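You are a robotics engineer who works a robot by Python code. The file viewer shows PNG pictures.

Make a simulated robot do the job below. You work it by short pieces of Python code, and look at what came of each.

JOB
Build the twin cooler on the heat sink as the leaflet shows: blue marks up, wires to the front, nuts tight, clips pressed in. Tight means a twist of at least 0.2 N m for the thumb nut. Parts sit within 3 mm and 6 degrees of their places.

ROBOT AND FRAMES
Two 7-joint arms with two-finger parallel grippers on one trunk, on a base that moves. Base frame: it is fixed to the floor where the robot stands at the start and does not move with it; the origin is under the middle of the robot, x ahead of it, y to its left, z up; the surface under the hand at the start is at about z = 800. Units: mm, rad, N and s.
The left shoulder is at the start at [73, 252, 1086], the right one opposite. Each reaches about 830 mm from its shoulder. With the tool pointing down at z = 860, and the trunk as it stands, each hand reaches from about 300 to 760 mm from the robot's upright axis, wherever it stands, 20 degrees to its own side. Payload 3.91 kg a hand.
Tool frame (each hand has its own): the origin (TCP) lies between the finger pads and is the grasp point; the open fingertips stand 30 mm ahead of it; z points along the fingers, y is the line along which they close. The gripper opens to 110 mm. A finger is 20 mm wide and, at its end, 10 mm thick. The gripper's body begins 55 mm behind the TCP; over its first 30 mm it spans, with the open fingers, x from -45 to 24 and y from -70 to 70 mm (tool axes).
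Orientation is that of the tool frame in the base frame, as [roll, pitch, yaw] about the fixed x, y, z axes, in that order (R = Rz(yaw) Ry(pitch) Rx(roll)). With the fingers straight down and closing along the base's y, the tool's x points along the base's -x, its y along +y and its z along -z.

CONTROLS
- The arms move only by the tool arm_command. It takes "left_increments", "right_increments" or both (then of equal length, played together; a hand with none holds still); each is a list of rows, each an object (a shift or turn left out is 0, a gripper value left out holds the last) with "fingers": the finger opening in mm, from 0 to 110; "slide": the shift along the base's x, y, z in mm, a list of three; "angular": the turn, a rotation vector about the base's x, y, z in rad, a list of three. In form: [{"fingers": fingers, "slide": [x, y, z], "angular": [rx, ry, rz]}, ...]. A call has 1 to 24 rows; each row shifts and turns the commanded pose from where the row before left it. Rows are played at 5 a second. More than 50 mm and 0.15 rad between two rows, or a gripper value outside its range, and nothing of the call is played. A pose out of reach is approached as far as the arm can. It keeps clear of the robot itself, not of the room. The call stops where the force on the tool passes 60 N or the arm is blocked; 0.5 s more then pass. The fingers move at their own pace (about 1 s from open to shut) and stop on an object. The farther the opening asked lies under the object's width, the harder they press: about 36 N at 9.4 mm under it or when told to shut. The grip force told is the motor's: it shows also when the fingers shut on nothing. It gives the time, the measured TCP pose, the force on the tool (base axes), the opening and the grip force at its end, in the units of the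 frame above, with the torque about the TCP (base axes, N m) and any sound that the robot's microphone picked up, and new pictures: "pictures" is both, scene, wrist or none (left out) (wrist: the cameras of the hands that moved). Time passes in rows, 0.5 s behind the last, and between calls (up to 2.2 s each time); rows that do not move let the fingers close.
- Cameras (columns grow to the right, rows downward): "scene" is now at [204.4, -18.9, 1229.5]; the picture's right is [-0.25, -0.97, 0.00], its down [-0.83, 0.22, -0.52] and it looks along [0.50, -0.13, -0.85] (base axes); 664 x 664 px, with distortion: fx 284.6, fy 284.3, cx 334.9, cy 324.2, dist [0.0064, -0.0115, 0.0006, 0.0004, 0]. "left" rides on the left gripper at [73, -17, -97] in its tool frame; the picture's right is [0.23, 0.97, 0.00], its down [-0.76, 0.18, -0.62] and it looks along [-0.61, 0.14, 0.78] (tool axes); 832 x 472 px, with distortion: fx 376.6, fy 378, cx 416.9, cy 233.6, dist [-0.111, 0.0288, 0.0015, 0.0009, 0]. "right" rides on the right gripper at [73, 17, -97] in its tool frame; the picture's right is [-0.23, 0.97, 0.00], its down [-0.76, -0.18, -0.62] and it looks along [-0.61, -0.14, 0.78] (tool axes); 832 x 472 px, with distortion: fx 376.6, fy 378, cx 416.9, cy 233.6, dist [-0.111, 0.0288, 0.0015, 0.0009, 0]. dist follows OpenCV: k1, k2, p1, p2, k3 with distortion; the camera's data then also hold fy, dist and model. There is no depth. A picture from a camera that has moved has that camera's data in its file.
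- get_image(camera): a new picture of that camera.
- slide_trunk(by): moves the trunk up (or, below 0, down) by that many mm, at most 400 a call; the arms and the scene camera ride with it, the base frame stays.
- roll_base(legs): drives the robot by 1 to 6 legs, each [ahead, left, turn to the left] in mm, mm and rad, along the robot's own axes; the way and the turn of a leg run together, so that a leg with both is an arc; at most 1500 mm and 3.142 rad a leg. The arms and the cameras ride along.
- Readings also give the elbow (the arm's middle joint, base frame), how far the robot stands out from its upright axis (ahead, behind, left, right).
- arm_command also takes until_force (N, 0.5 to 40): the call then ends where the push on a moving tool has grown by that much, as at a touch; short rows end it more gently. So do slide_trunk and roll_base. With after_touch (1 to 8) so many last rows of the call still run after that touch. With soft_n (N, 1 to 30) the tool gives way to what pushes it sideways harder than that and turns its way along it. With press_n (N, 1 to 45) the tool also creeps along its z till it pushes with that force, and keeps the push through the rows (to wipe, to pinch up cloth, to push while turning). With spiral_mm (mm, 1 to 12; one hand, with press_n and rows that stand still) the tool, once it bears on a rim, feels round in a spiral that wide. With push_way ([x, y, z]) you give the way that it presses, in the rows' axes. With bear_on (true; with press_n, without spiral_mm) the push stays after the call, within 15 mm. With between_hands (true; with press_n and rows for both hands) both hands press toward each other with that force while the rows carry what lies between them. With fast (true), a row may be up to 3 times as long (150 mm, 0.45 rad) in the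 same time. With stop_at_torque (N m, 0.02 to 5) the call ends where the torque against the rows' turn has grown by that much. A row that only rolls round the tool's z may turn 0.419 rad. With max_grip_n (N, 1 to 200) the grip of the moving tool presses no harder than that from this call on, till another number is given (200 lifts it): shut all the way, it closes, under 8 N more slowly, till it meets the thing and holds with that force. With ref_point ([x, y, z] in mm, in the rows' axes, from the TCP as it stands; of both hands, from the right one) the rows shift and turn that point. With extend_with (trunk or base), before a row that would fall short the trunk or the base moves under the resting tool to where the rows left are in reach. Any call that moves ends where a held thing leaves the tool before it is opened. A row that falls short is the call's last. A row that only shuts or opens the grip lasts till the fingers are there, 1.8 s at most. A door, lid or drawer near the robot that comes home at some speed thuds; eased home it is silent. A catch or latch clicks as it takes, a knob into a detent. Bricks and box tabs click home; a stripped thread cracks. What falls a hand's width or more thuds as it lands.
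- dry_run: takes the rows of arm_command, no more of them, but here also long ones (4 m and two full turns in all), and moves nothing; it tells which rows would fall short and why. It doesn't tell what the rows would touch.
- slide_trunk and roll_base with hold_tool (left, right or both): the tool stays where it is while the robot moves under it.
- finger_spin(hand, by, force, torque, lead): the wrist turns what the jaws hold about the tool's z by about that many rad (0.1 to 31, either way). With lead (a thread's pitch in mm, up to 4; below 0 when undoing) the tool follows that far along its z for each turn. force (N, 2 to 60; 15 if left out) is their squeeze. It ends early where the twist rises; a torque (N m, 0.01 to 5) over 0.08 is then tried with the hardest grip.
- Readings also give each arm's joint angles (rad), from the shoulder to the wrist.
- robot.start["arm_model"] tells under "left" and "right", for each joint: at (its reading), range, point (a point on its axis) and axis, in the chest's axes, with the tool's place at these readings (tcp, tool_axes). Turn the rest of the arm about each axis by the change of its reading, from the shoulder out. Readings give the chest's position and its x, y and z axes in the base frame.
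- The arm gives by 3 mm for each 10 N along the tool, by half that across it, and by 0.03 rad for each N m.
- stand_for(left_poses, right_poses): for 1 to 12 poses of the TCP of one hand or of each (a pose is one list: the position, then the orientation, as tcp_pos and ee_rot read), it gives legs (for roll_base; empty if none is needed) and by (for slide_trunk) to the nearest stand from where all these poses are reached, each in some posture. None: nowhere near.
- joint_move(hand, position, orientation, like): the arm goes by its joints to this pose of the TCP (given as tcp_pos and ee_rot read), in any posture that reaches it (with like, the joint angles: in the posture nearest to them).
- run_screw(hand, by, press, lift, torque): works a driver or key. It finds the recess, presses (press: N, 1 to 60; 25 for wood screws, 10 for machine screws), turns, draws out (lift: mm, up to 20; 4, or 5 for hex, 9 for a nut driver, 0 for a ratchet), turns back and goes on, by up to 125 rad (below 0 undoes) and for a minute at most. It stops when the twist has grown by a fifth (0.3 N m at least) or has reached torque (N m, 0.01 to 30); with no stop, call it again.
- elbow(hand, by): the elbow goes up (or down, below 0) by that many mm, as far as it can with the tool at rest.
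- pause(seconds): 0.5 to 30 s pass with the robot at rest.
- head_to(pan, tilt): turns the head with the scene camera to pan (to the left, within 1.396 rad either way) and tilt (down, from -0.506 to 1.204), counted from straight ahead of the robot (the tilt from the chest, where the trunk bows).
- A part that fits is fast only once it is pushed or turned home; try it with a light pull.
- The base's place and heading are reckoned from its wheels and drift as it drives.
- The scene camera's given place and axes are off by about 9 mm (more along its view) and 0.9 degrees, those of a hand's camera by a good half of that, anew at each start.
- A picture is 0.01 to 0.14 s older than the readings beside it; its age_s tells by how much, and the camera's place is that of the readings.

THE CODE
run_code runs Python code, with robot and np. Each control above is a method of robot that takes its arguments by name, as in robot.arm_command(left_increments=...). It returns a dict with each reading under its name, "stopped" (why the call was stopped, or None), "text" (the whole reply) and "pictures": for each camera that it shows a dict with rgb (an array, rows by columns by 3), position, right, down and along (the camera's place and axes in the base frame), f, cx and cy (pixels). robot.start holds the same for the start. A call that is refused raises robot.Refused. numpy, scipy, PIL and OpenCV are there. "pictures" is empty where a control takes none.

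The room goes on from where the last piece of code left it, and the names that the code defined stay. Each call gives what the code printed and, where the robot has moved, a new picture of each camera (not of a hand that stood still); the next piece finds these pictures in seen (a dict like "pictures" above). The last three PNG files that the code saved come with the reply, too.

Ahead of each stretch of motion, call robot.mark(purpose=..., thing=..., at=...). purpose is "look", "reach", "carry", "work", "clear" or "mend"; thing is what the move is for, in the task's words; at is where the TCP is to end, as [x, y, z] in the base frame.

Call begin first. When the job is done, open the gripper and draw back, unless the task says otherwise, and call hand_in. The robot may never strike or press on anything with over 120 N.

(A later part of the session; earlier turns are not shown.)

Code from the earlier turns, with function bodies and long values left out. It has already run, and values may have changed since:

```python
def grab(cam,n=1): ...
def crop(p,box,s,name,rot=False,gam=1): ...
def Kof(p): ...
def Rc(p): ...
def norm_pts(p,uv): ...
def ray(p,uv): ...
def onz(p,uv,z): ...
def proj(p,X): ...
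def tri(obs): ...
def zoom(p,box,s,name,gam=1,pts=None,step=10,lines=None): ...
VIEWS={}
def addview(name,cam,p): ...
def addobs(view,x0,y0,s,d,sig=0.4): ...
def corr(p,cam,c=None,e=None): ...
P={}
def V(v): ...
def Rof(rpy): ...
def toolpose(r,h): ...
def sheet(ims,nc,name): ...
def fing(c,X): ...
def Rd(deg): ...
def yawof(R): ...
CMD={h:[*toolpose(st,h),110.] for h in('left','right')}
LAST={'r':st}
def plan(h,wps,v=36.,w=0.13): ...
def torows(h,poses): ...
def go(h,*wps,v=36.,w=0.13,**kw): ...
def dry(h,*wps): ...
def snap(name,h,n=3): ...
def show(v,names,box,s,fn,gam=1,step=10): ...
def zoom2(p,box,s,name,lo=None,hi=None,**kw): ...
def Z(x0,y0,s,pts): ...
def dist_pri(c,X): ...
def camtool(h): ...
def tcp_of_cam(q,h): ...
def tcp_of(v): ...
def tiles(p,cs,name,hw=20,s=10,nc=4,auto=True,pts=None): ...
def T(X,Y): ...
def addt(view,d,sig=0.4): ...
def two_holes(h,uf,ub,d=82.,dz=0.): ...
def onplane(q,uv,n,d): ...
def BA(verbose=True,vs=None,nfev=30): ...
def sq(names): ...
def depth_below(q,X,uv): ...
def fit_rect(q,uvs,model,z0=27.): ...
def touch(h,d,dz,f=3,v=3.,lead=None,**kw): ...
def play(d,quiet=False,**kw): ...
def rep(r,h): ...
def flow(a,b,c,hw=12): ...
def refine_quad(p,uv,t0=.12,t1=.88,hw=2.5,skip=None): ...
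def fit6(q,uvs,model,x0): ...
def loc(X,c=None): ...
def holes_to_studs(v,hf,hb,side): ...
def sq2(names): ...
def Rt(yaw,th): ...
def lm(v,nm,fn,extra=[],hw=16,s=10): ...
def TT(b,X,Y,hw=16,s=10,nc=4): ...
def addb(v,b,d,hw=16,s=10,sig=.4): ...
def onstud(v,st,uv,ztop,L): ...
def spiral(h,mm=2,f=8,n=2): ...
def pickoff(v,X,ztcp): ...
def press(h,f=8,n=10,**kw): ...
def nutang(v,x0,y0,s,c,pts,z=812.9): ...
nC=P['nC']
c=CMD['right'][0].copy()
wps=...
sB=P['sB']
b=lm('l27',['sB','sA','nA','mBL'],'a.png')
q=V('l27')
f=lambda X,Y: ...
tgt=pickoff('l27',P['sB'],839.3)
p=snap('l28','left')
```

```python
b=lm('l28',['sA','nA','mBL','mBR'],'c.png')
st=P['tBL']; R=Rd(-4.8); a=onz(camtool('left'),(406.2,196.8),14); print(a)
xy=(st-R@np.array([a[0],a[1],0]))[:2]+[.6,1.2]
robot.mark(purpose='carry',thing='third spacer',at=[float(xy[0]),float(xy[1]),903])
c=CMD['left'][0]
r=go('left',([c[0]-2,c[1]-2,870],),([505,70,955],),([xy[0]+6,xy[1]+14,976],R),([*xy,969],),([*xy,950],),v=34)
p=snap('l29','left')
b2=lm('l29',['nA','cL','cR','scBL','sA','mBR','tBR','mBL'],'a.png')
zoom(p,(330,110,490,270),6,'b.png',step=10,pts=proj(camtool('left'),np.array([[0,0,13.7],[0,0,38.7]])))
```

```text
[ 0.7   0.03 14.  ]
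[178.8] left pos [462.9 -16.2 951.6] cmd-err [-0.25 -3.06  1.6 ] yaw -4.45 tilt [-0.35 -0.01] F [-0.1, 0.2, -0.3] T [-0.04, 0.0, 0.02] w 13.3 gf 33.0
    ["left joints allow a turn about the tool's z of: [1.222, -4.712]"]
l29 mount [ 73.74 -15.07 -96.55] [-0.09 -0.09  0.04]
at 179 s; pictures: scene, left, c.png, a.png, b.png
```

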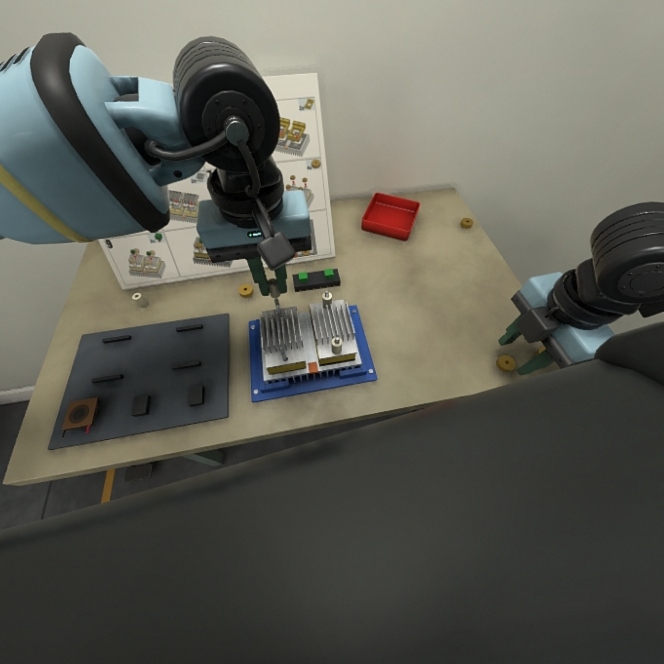

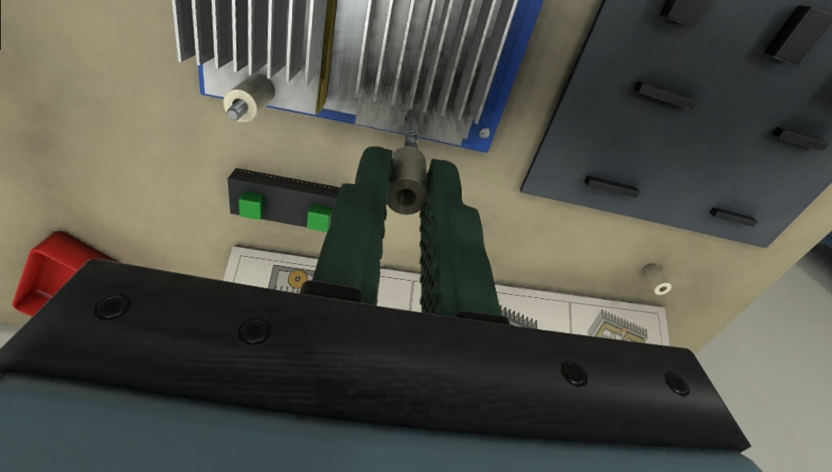

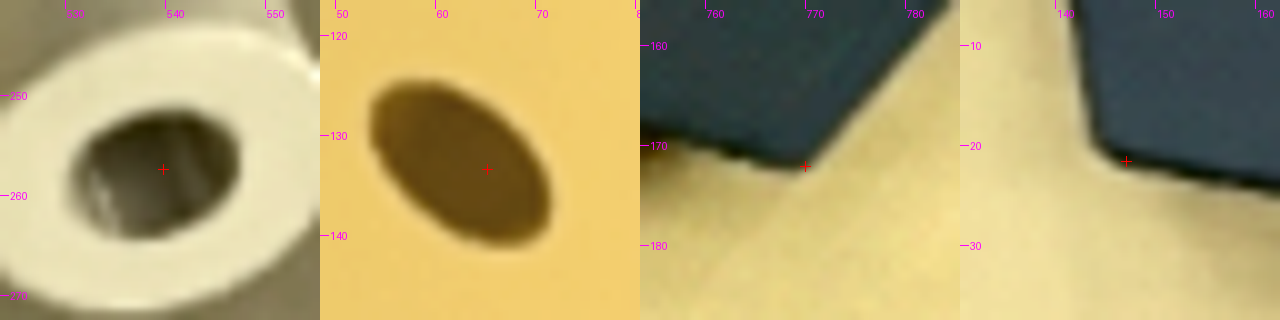

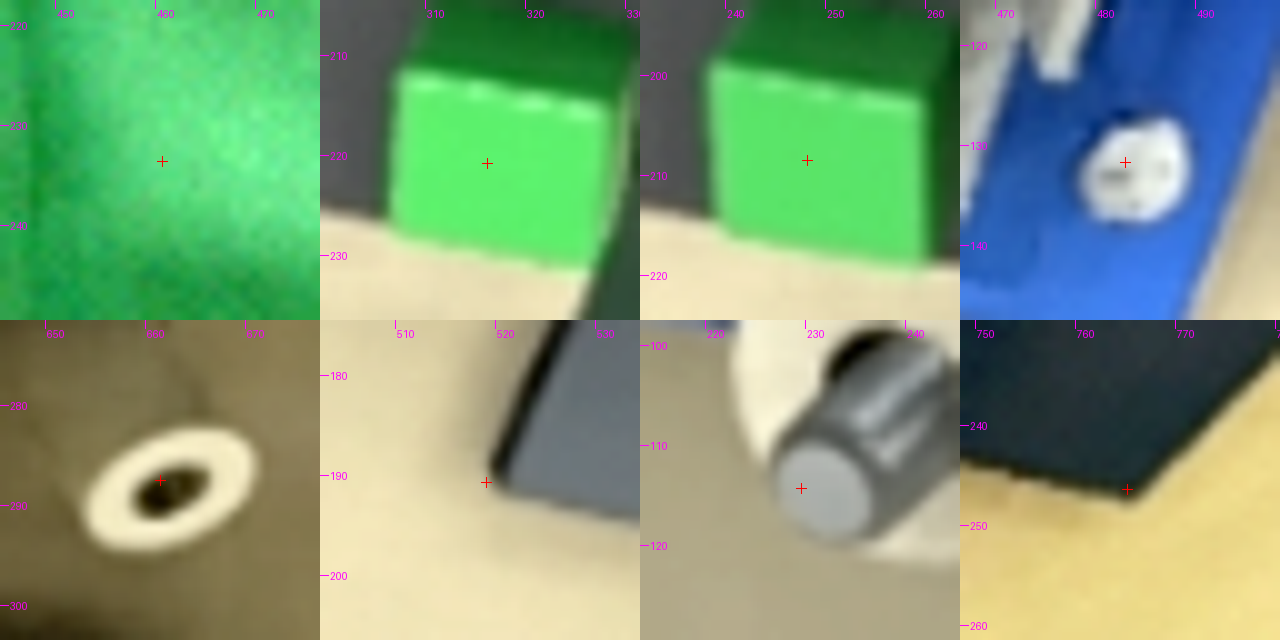

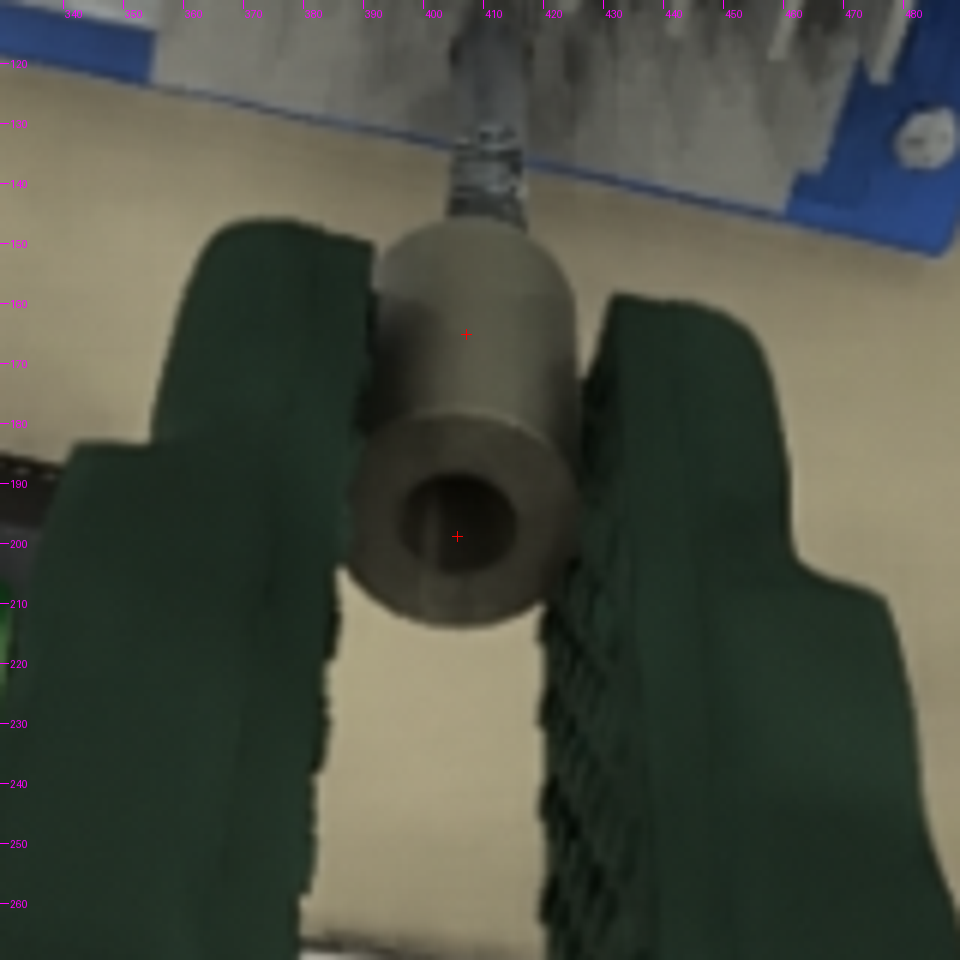

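```python
addb('l28',b,{'sA':(154,174),'nA':(460,165),'mBL':(808,171)})
addb('l29',b2,{'cR':(819,167),'scBL':(1136,172),'sA':(171,491),'mBR':(505,493),'tBR':(824,491),'mBL':(1136,501)})
BA(['tBL']); zt=tcp_of('l28')[0][2]-825.6; print(zt)
d=onstud('l29','tBL',(405.9,196.6),zt,25)
print(proj(V('l29'),np.array([P['tBL']-[0,0,5]])),'seen 410.8 at v=143')
```

```text
cost 239.6 rms 0.32 big: [('l0', 'sC', array([-0.6, -1.3])), ('l1', 'cR', array([-1.3, -0.5])), ('l12', 'tFL', array([0.7, 1.4])), ('l13', 'tFL', array([-0. ,  1.3])), ('r4', 'sC', array([1.4, 0.4])), ('r8', 'B1b', array([1.4, 0. ])), ('r8', 'B1c', array([-1.3,  0.9])), ('r10', 'sB', array([0.3, 1.9])), ('r10', 'mBR', array([-1.4,  0.1])), ('r16', 'nB', array([-1.3,  0.9]))] GP [ 0.85  9.8  29.47] [0.14 0.08 0.53] fing rms 0.55
left mount [ 71.09 -11.76 -97.58] [ 0.31 -0.33  0.23] sd [0.14 0.31 0.34]
right mount [ 81.56  21.38 -99.37] [-0.49  0.4  -0.14] sd [0.15 0.34 0.38]
tBL [461.84 -14.24 899.82] [0.25 0.17 0.41]
14.350162956470626
tcp [462.91 -15.11 950.73] yaw -4.44 tilt [-0.31  0.04] cmd [463.15 -13.14 950.  ] top in tool [ 0.53 -0.05 14.35] d [ -0.32   0.86 -11.56]
[[410.29 145.43]] seen 410.8 at v=143
at 179 s; pictures: none, as the robot has not moved
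```

```python
def spacer_down(h,d,thing):
    z0=toolpose(LAST['r'],h)[0][2]
    r=touch(h,d[:2],-d[2]+38,f=8,v=10,lead=5)
    gone=z0-toolpose(r,h)[0][2]; print('gone',gone,'onto stud',gone+d[2])
    if 8<gone+d[2]<28:
        c=CMD[h][0]; robot.mark(purpose='work',thing=thing,at=[float(c[0]),float(c[1]),904]); r=spiral(h,1.2,8)
    return r
r=spacer_down('left',d,'third spacer')
p=snap('l30','left'); print(tcp_of('l30')[0])
zoom(p,(330,110,490,270),6,'b.png',step=10,pts=proj(camtool('left'),np.array([[0,0,13.7],[0,0,38.7]])))
```

```text
[181.7] left pos [462.9 -15.5 905.3] cmd-err [ 0.08 -3.22  4.86] yaw -4.45 tilt [-0.35 -0.01] F [0.1, 0.1, 0.8] T [0.0, 0.03, 0.01] w 13.3 gf 33.6
    ["left joints allow a turn about the tool's z of: [1.222, -4.712]", "stopped in row 6 (left hand): the force on the tool changed by as much as was asked; the commanded pose now lies on the row's line, as far along as the tool got"]
gone 46.30000000000007 onto stud 34.737112783350995
l30 mount [ 73.53 -17.67 -96.35] [-0.07 -0.16 -0.06]
[463.08 -15.98 904.58]
at 182 s; pictures: scene, left, b.png
```

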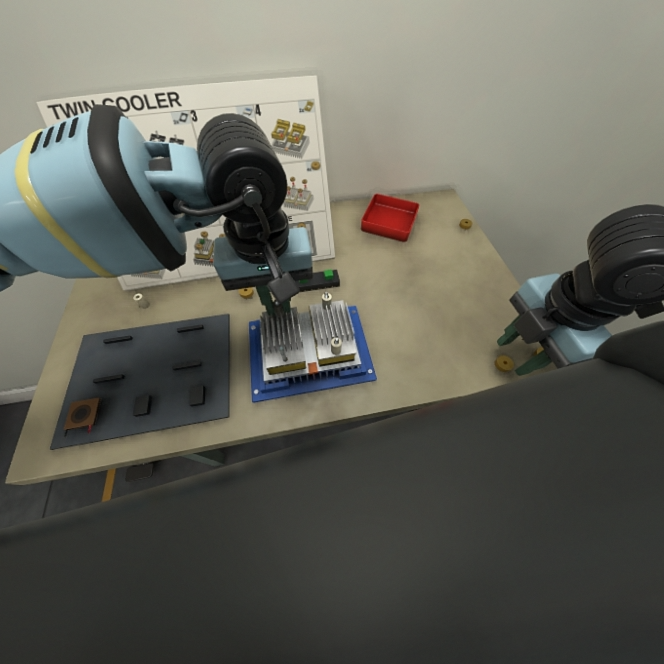

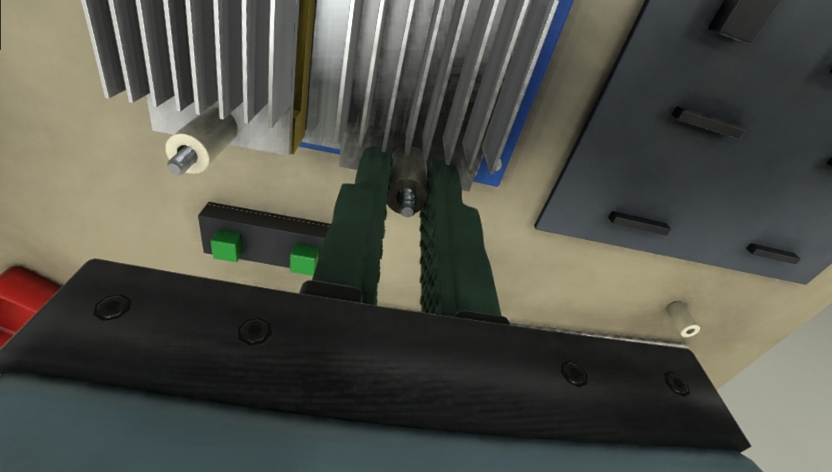

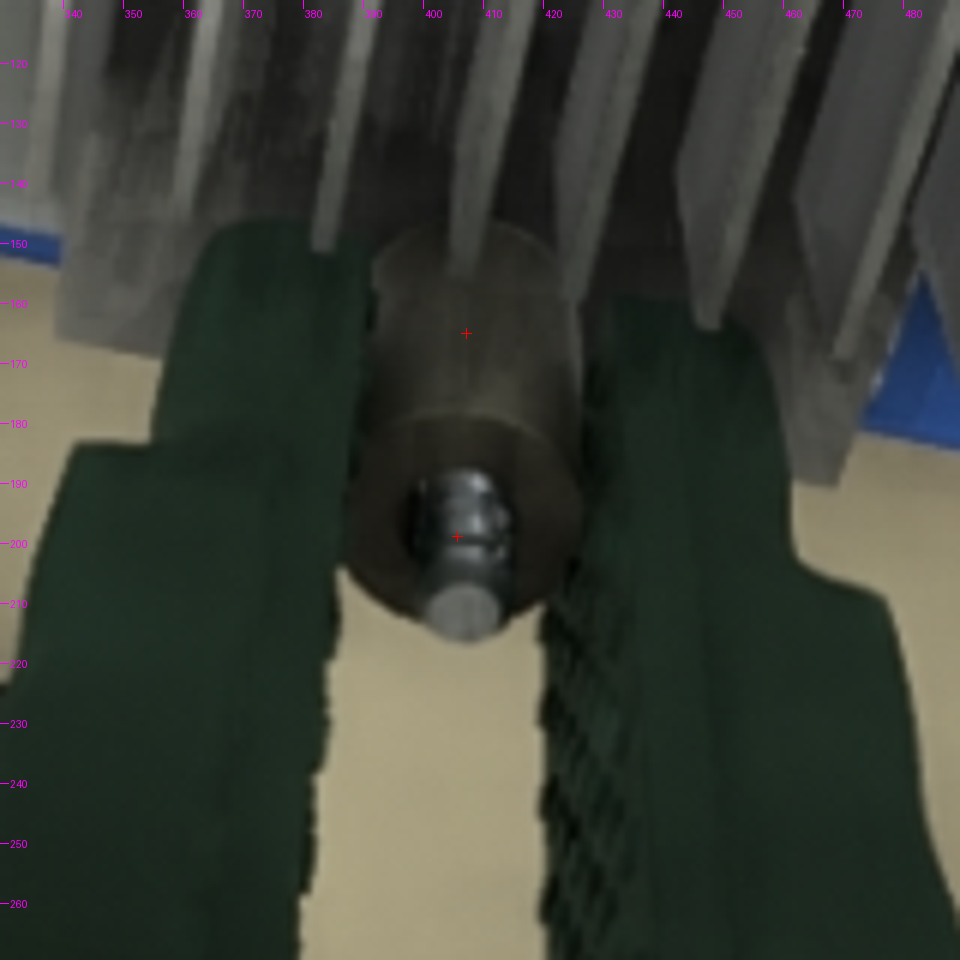

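```python
robot.mark(purpose='clear',thing='third spacer',at=[462,-14,942])
r=go('left',(None,None,26),quiet=True)
c=CMD['left'][0].copy(); sA=P['sA']; xy=sA[:2]+[.8,1.8]
robot.mark(purpose='reach',thing='fourth spacer',at=[float(sA[0]),float(sA[1]),839])
r=go('left',([c[0],c[1],942],),([485,40,948],None,32),([xy[0]-10,xy[1]-18,912],),([*xy,896],),([*xy,873],),v=36)
p=snap('l31','left')
b=lm('l31',['sA','nA','mBL','mBR'],'a.png')
```

```text
[184.8] left pos [593.  227.1 871.5] cmd-err [-0.28 -3.2  -1.5 ] yaw -4.50 tilt [-0.4   0.07] F [-0.7, -1.0, -0.2] T [-0.01, -0.01, 0.0] w 32.4 gf 0.0
    ["left joints allow a turn about the tool's z of: [0.524, -5.411]"]
l31 mount [ 73.07 -18.28 -98.  ] [ 0.04 -0.12  0.03]
at 185 s; pictures: scene, left, a.png
```

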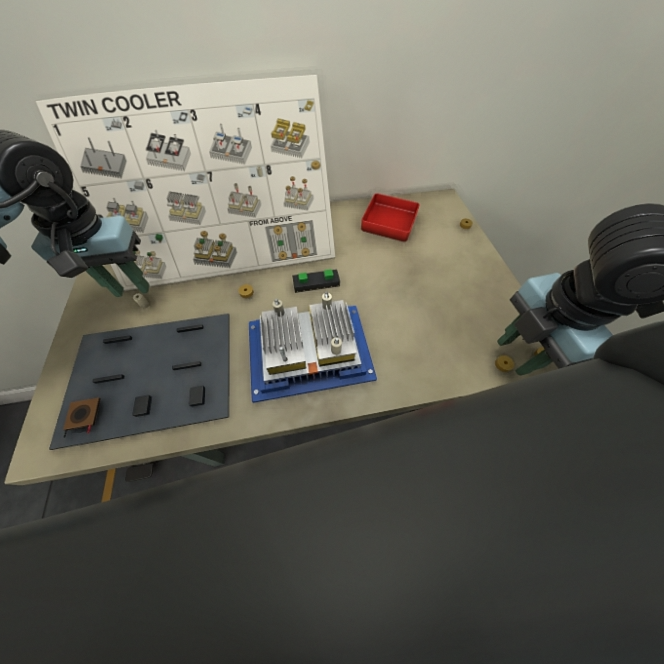

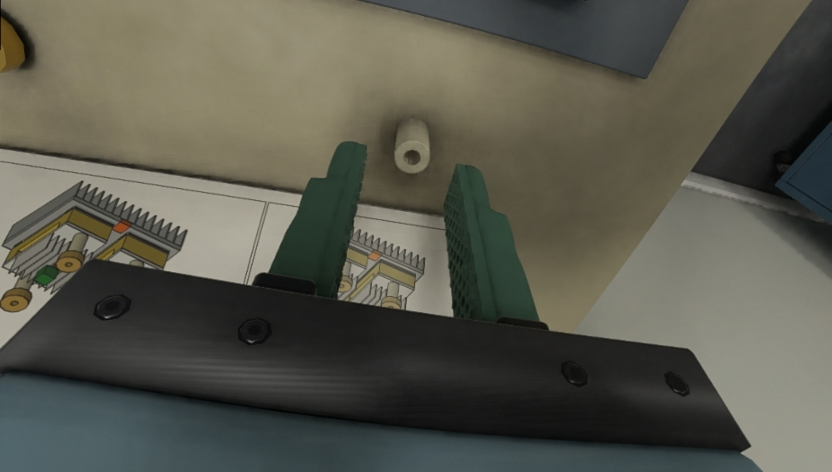

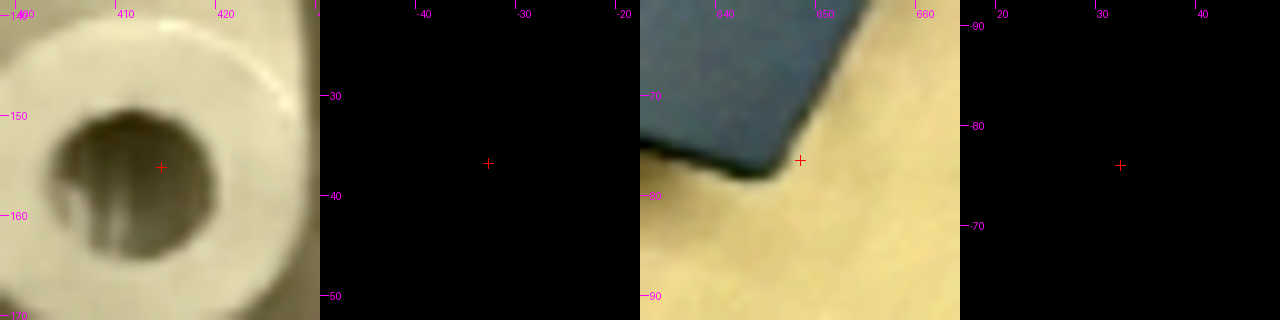

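```python
addb('l31',b,{'sA':(133,185),'mBL':(774,179)}); BA(['sA'])
tgt=pickoff('l31',P['sA'],839.5)
r=go('left',(tgt,None,28),v=18)
r=go('left',(None,None,4))
p=snap('l32','left')
zoom(p,(330,110,490,270),6,'a.png',step=10,pts=proj(camtool('left'),np.array([[0,0,13.7],[0,0,38.7]])))
b=lm('l32',['mBL'],'c.png'); print(tcp_of('l32')[0])
```

```text
cost 240.6 rms 0.31 big: [('l0', 'sC', array([-0.6, -1.3])), ('l1', 'cR', array([-1.3, -0.5])), ('l12', 'tFL', array([0.7, 1.4])), ('l13', 'tFL', array([-0. ,  1.3])), ('r4', 'sC', array([1.4, 0.4])), ('r8', 'B1b', array([1.3, 0.1])), ('r8', 'B1c', array([-1.3,  0.9])), ('r10', 'sB', array([0.3, 1.9])), ('r10', 'mBR', array([-1.4,  0.1])), ('r16', 'nB', array([-1.3,  0.9]))] GP [ 0.85  9.8  29.46] [0.14 0.08 0.53] fing rms 0.55
left mount [ 71.09 -11.74 -97.58] [ 0.31 -0.33  0.24] sd [0.14 0.31 0.34]
right mount [ 81.55  21.39 -99.36] [-0.49  0.4  -0.13] sd [0.15 0.34 0.38]
sA [592.53 228.38 825.67] [0.43 0.33 0.45]
tcp [592.77 226.58 872.11] yaw -4.51 cmd [593.28 230.3  873.  ] -> [593.04 232.11 840.39]
[185.8] left pos [592.8 228.6 839.9] cmd-err [-0.24 -3.51 -0.49] yaw -4.67 tilt [0.   0.03] F [-0.4, -1.5, -0.3] T [-0.01, 0.0, -0.02] w 28.4 gf 0.0
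    ["left joints allow a turn about the tool's z of: [0.524, -5.411]"]
[186.3] left pos [593.  227.9 840.2] cmd-err [-0.04 -4.21 -0.19] yaw -4.67 tilt [0.   0.03] F [-0.2, 0.5, 0.4] T [0.01, 0.0, -0.01] w 13.7 gf 32.5
    ["left joints allow a turn about the tool's z of: [0.524, -5.411]"]
l32 mount [ 73.82 -16.21 -97.71] [ 0.05 -0.1  -0.06]
[592.89 228.69 840.72]
at 186 s; pictures: scene, left, a.png, c.png
```

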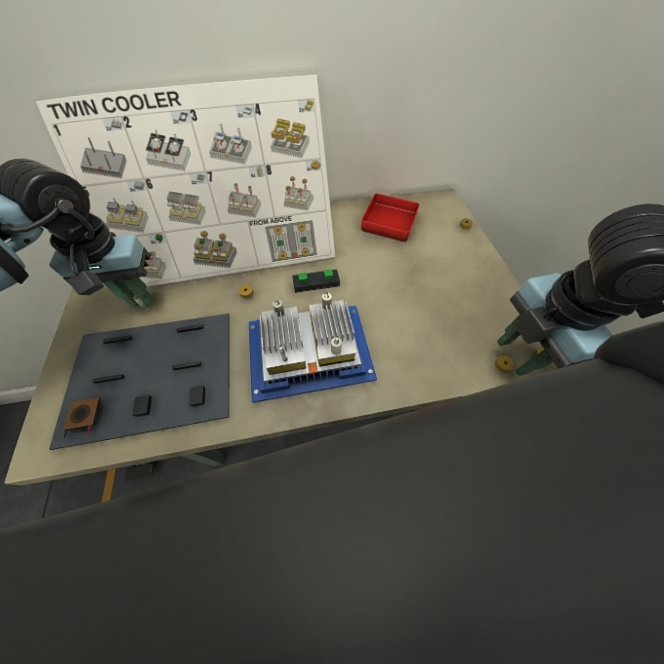

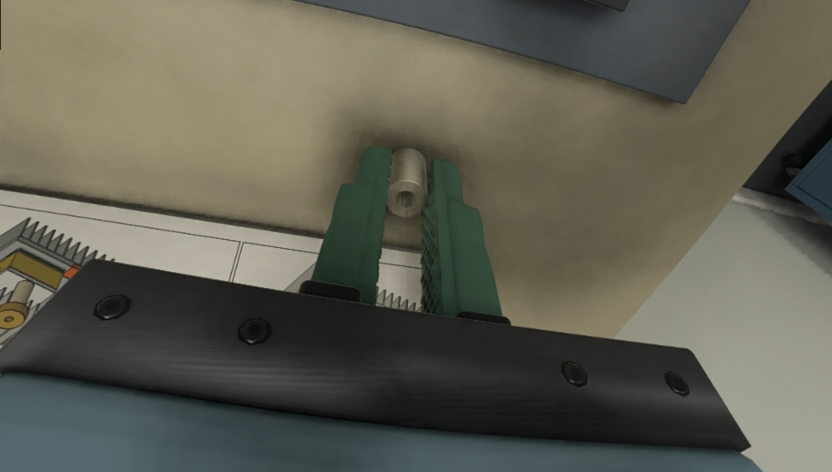

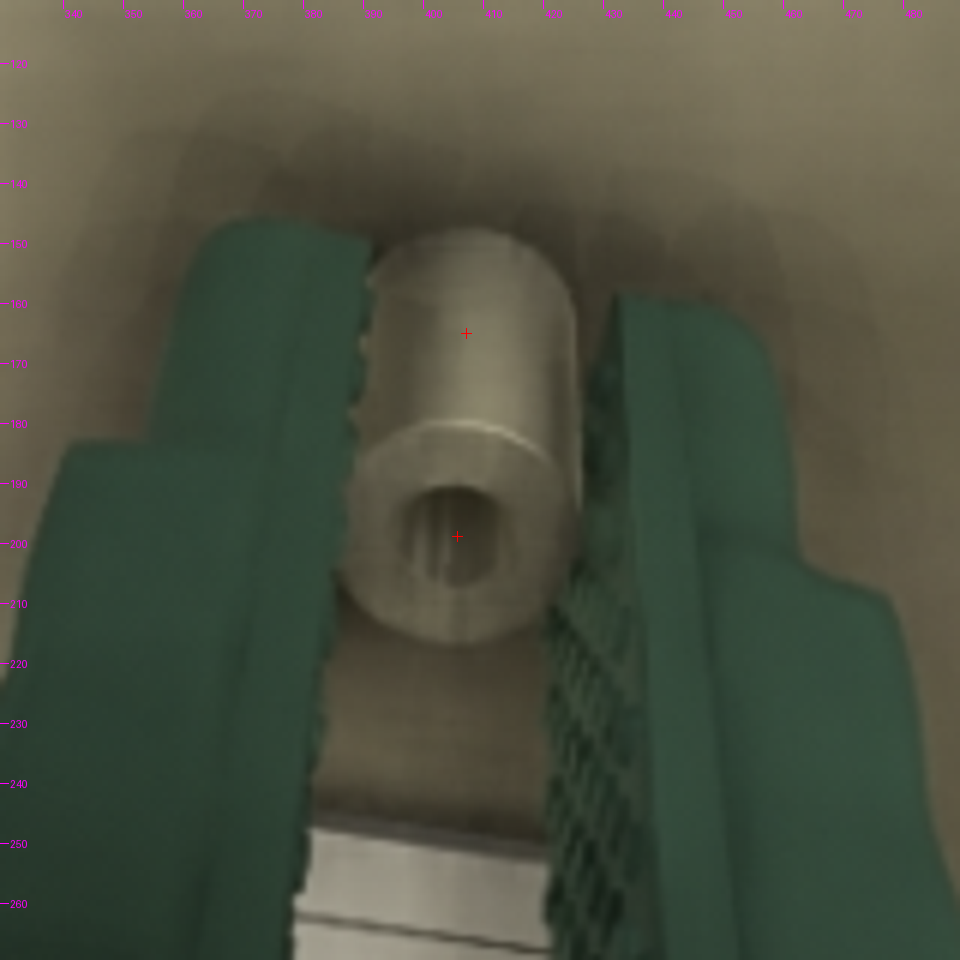

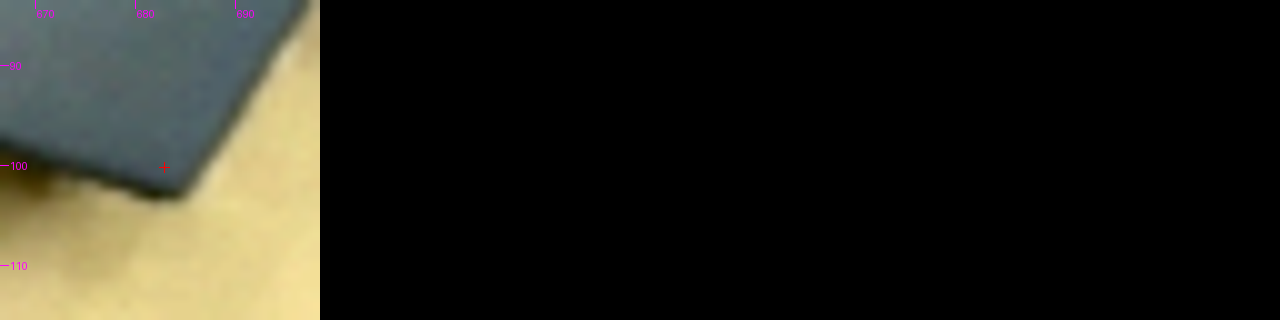

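```python
st=P['tFL']; R=Rd(-4.8); a=onz(camtool('left'),(405.0,199.0),13.9); print(a)
xy=(st-R@np.array([a[0],a[1],0]))[:2]+[.3,2.0]
robot.mark(purpose='carry',thing='fourth spacer',at=[float(st[0]),float(st[1]),904])
c=CMD['left'][0]
r=go('left',([c[0]-3,c[1]-2,870],),([470,110,955],),([xy[0]+12,xy[1]+14,976],R),([*xy,969],),([*xy,950],),v=34)
p=snap('l33','left')
b2=lm('l33',['tFR','tBR','scFR','scFL','pFL','oL','sA','mBR','mBL','cR','pFR','oR'],'a.png')
zoom(p,(330,110,490,270),6,'b.png',step=10,pts=proj(camtool('left'),np.array([[0,0,13.7],[0,0,38.7]])))
```

```text
[-0.23 -0.2  13.9 ]
[189.3] left pos [380.3  -7.9 946.7] cmd-err [ 0.14 -2.74 -3.3 ] yaw -4.67 tilt [-0.05  0.04] F [-0.3, 0.2, 0.6] T [0.0, 0.03, 0.02] w 13.7 gf 32.0
    ["left joints allow a turn about the tool's z of: [1.396, -4.538]"]
l33 mount [ 74.27 -16.74 -97.14] [ 0.01 -0.05 -0.17]
at 189 s; pictures: scene, left, a.png, b.png
```

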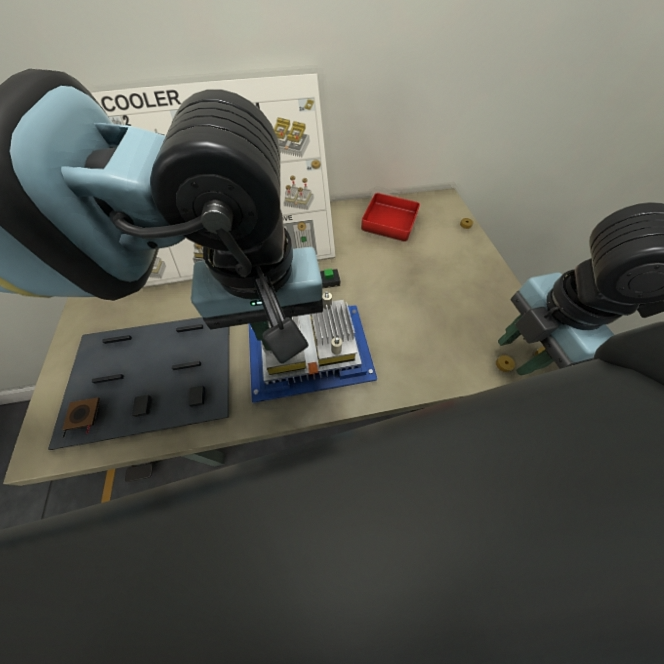

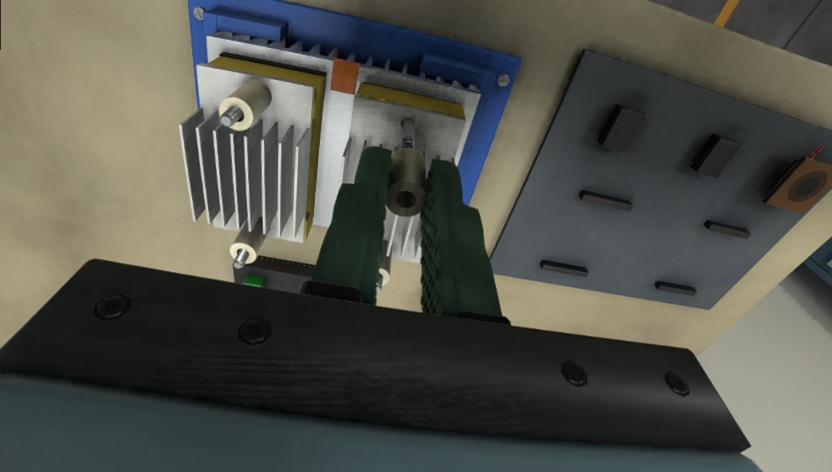

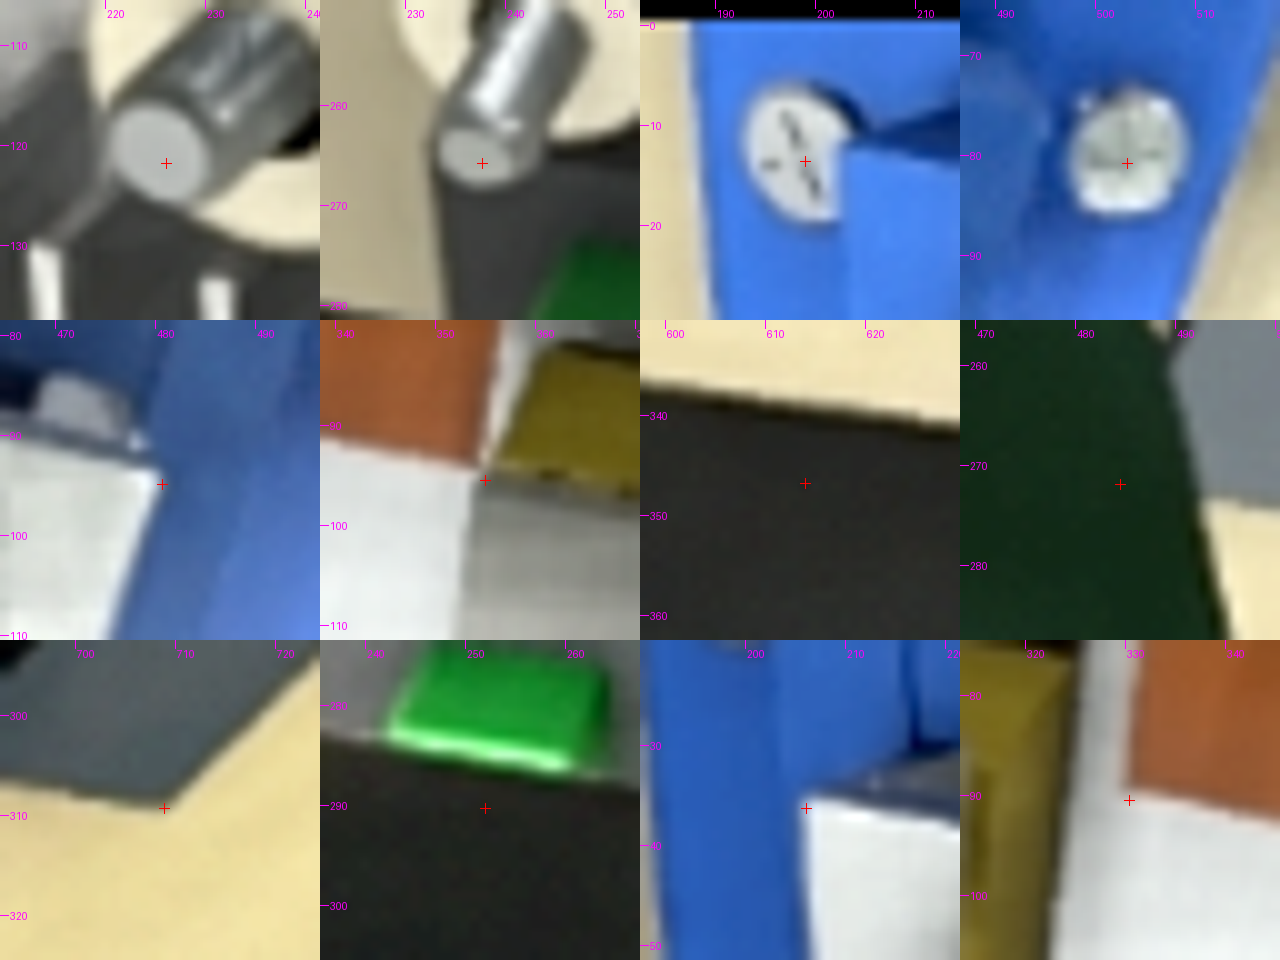

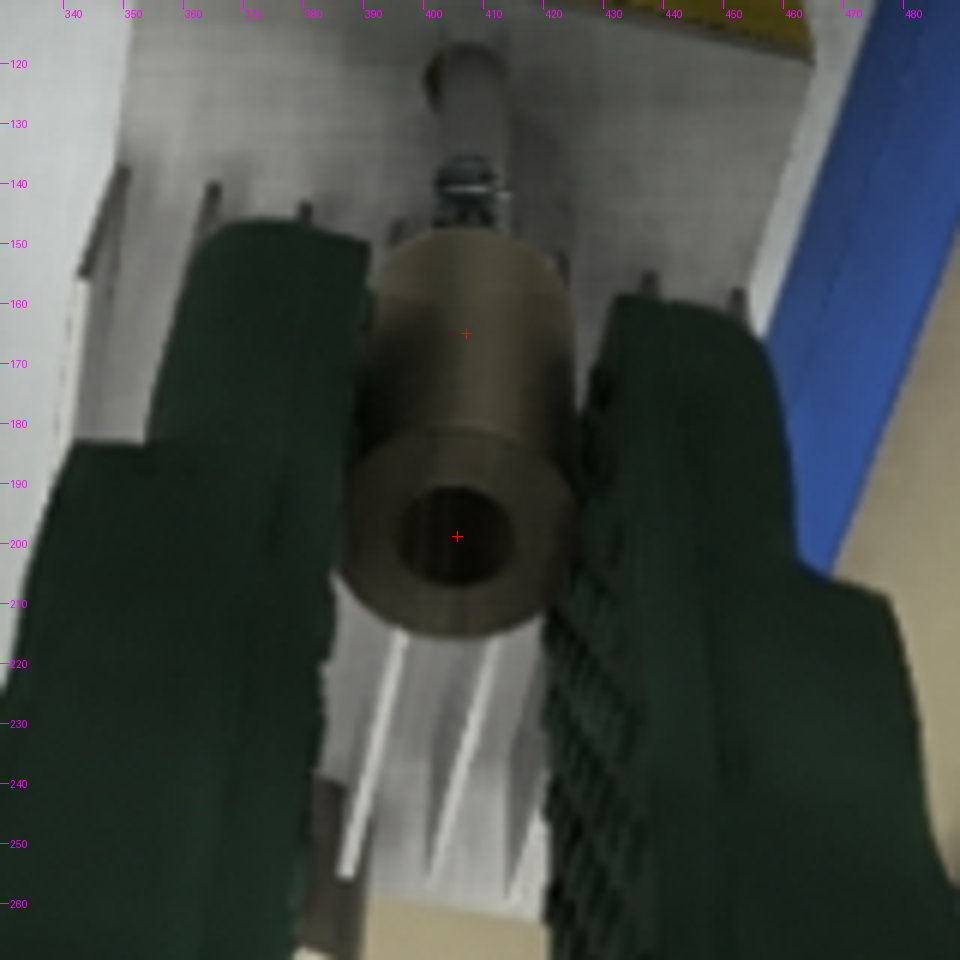

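```python
addb('l33',b2,{'tFR':(160,152),'tBR':(477,157),'scFR':(800,155),'scFL':(1129,153),'pFL':(161,472),'oL':(478,468),'mBL':(170,806),'pFR':(804,796),'oR':(1125,789)})
BA(['tFL'])
d=onstud('l33','tFL',(405.5,198.9),13.9,25)
if np.abs(d[:2]).max()<2:
    r=spacer_down('left',d,'fourth spacer')
    p=snap('l34','left'); print(tcp_of('l34')[0])
    zoom(p,(330,110,490,270),6,'b.png',step=10,pts=proj(camtool('left'),np.array([[0,0,13.7],[0,0,38.7]])))
```

```text
cost 242.7 rms 0.31 big: [('l0', 'sC', array([-0.6, -1.3])), ('l1', 'cR', array([-1.3, -0.5])), ('l12', 'tFL', array([0.7, 1.4])), ('l12', 'pFL', array([1.2, 0.4])), ('l13', 'tFL', array([0. , 1.3])), ('r4', 'sC', array([1.4, 0.4])), ('r8', 'B1b', array([1.3, 0.1])), ('r8', 'B1c', array([-1.3,  0.9])), ('r10', 'sB', array([0.3, 1.9])), ('r10', 'mBR', array([-1.4,  0.1])), ('r16', 'nB', array([-1.3,  0.9]))] GP [ 0.84  9.8  29.43] [0.14 0.08 0.52] fing rms 0.55
left mount [ 71.07 -11.73 -97.6 ] [ 0.31 -0.34  0.24] sd [0.14 0.31 0.33]
right mount [ 81.55  21.38 -99.38] [-0.49  0.4  -0.13] sd [0.15 0.34 0.37]
tFL [380.06  -7.39 899.84] [0.24 0.18 0.41]
tcp [380.17  -7.14 946.56] yaw -4.54 tilt [-0.  0.] cmd [380.16  -5.16 950.  ] top in tool [-0.17 -0.03 13.9 ] d [-0.27 -0.21 -7.81]
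[191.2] left pos [379.8  -7.9 924.9] cmd-err [-0.09 -2.53 20.71] yaw -4.56 tilt [-0.05  0.15] F [0.6, 3.1, -0.3] T [0.11, 0.0, 0.0] w 13.7 gf 33.3
    ["left joints allow a turn about the tool's z of: [1.396, -4.538]", "stopped in row 4 (left hand): the force on the tool changed by as much as was asked; the commanded pose now lies on the row's line, as far along as the tool got"]
gone 21.800000000000068 onto stud 13.985936008916497
[210.5] left pos [378.8  -8.3 904.2] cmd-err [ -1.09  -2.93 -20.7 ] yaw -3.47 tilt [0.01 0.15] F [0.2, 4.3, 6.7] T [0.03, -0.05, -0.03] w 13.7 gf 33.1
    ["left joints allow a turn about the tool's z of: [1.396, -4.538]", 'the left tool went since the first touch: [0.0, 0.0, 0.0]']
l34 mount [ 72.61 -16.58 -95.34] [ 0.08 -0.17 -0.05]
[379.97  -8.01 902.44]
at 211 s; pictures: scene, left, b.png
```

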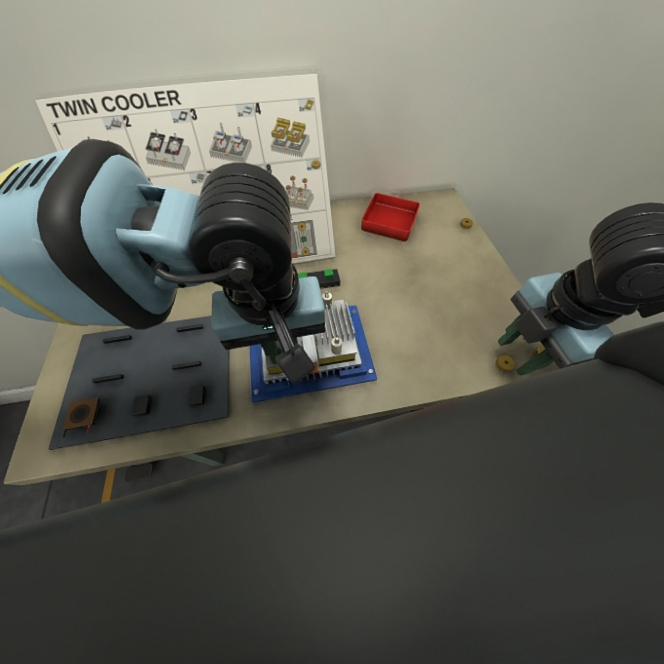

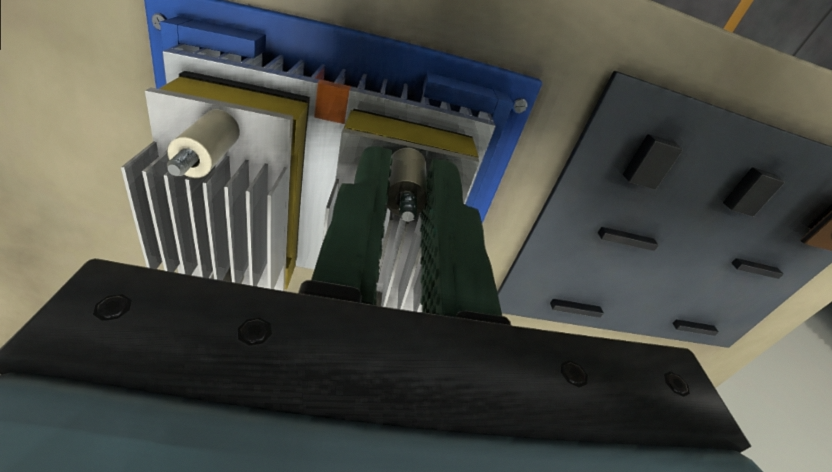

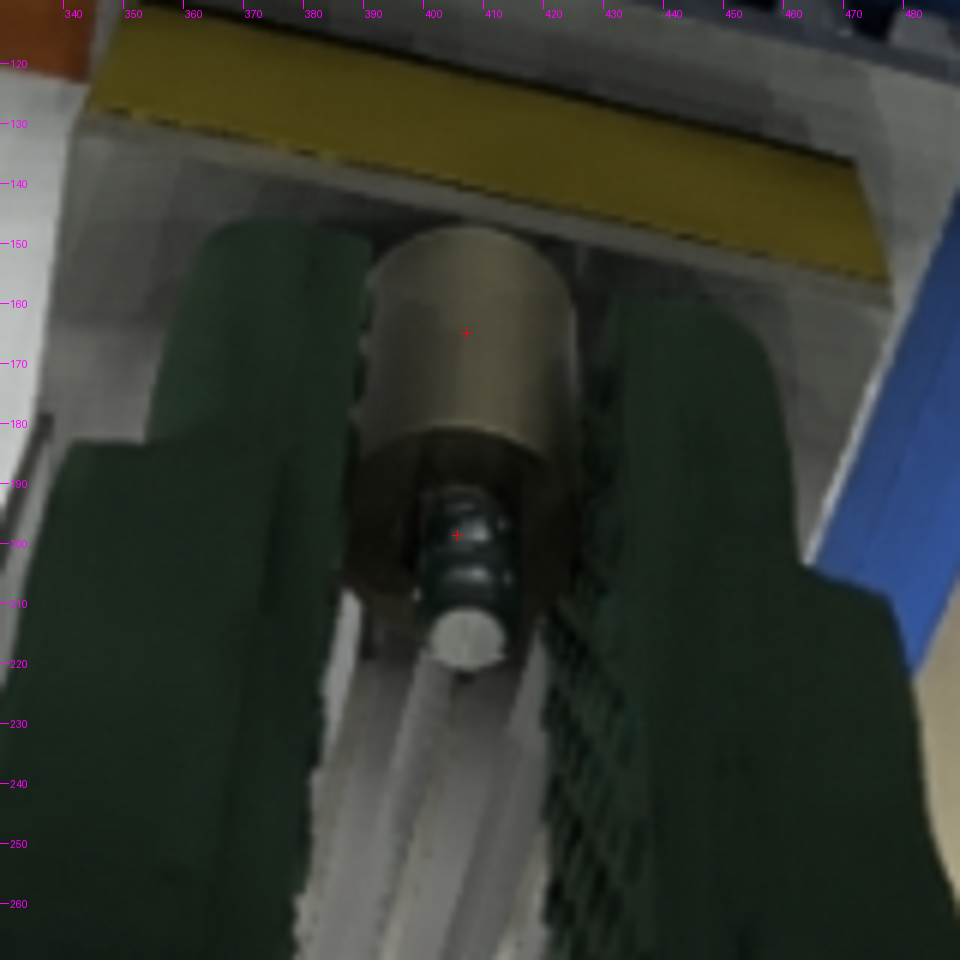

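```python
c=CMD['left'][0].copy(); nA=P['nA']; xy=nA[:2]+[.3,2.0]
wps=[([c[0],c[1],944],),([470,35,950],Rd(35),42),([xy[0]-8,xy[1],905],Rd(92)),([*xy,888],Rd(98)),([*xy,864],)]
dry('left',*wps,([*xy,832],),([500,10,950],Rd(170)),([462,-14,930],Rd(240)))
robot.mark(purpose='clear',thing='fourth spacer',at=[380,-8,944])
r=go('left',(None,None,26),quiet=True)
robot.mark(purpose='reach',thing='first thumb nut',at=[float(nA[0]),float(nA[1]),832.5])
r=go('left',*wps,v=34,w=.14)
p=snap('l35','left')
show('l35',['nA','mBR','mBL','scBL','cL','tBL'],(0,0,832,472),1.5,'a.png',step=50)
s=snap('s4','scene'); zoom(s,(240,270,400,410),7,'b.png')
```

```text
every row is in reach
[215.1] left pos [570.5  41.2 860.6] cmd-err [ 1.64 -1.04 -3.4 ] yaw 96.92 tilt [0.14 0.07] F [-0.3, -0.6, 0.3] T [0.02, 0.01, 0.01] w 41.6 gf 0.0
    ["left joints allow a turn about the tool's z of: [2.618, -3.316]"]
l35 mount [ 74.03 -15.93 -95.63] [-0.    0.03 -0.07]
at 215 s; pictures: scene, left, a.png, b.png
```

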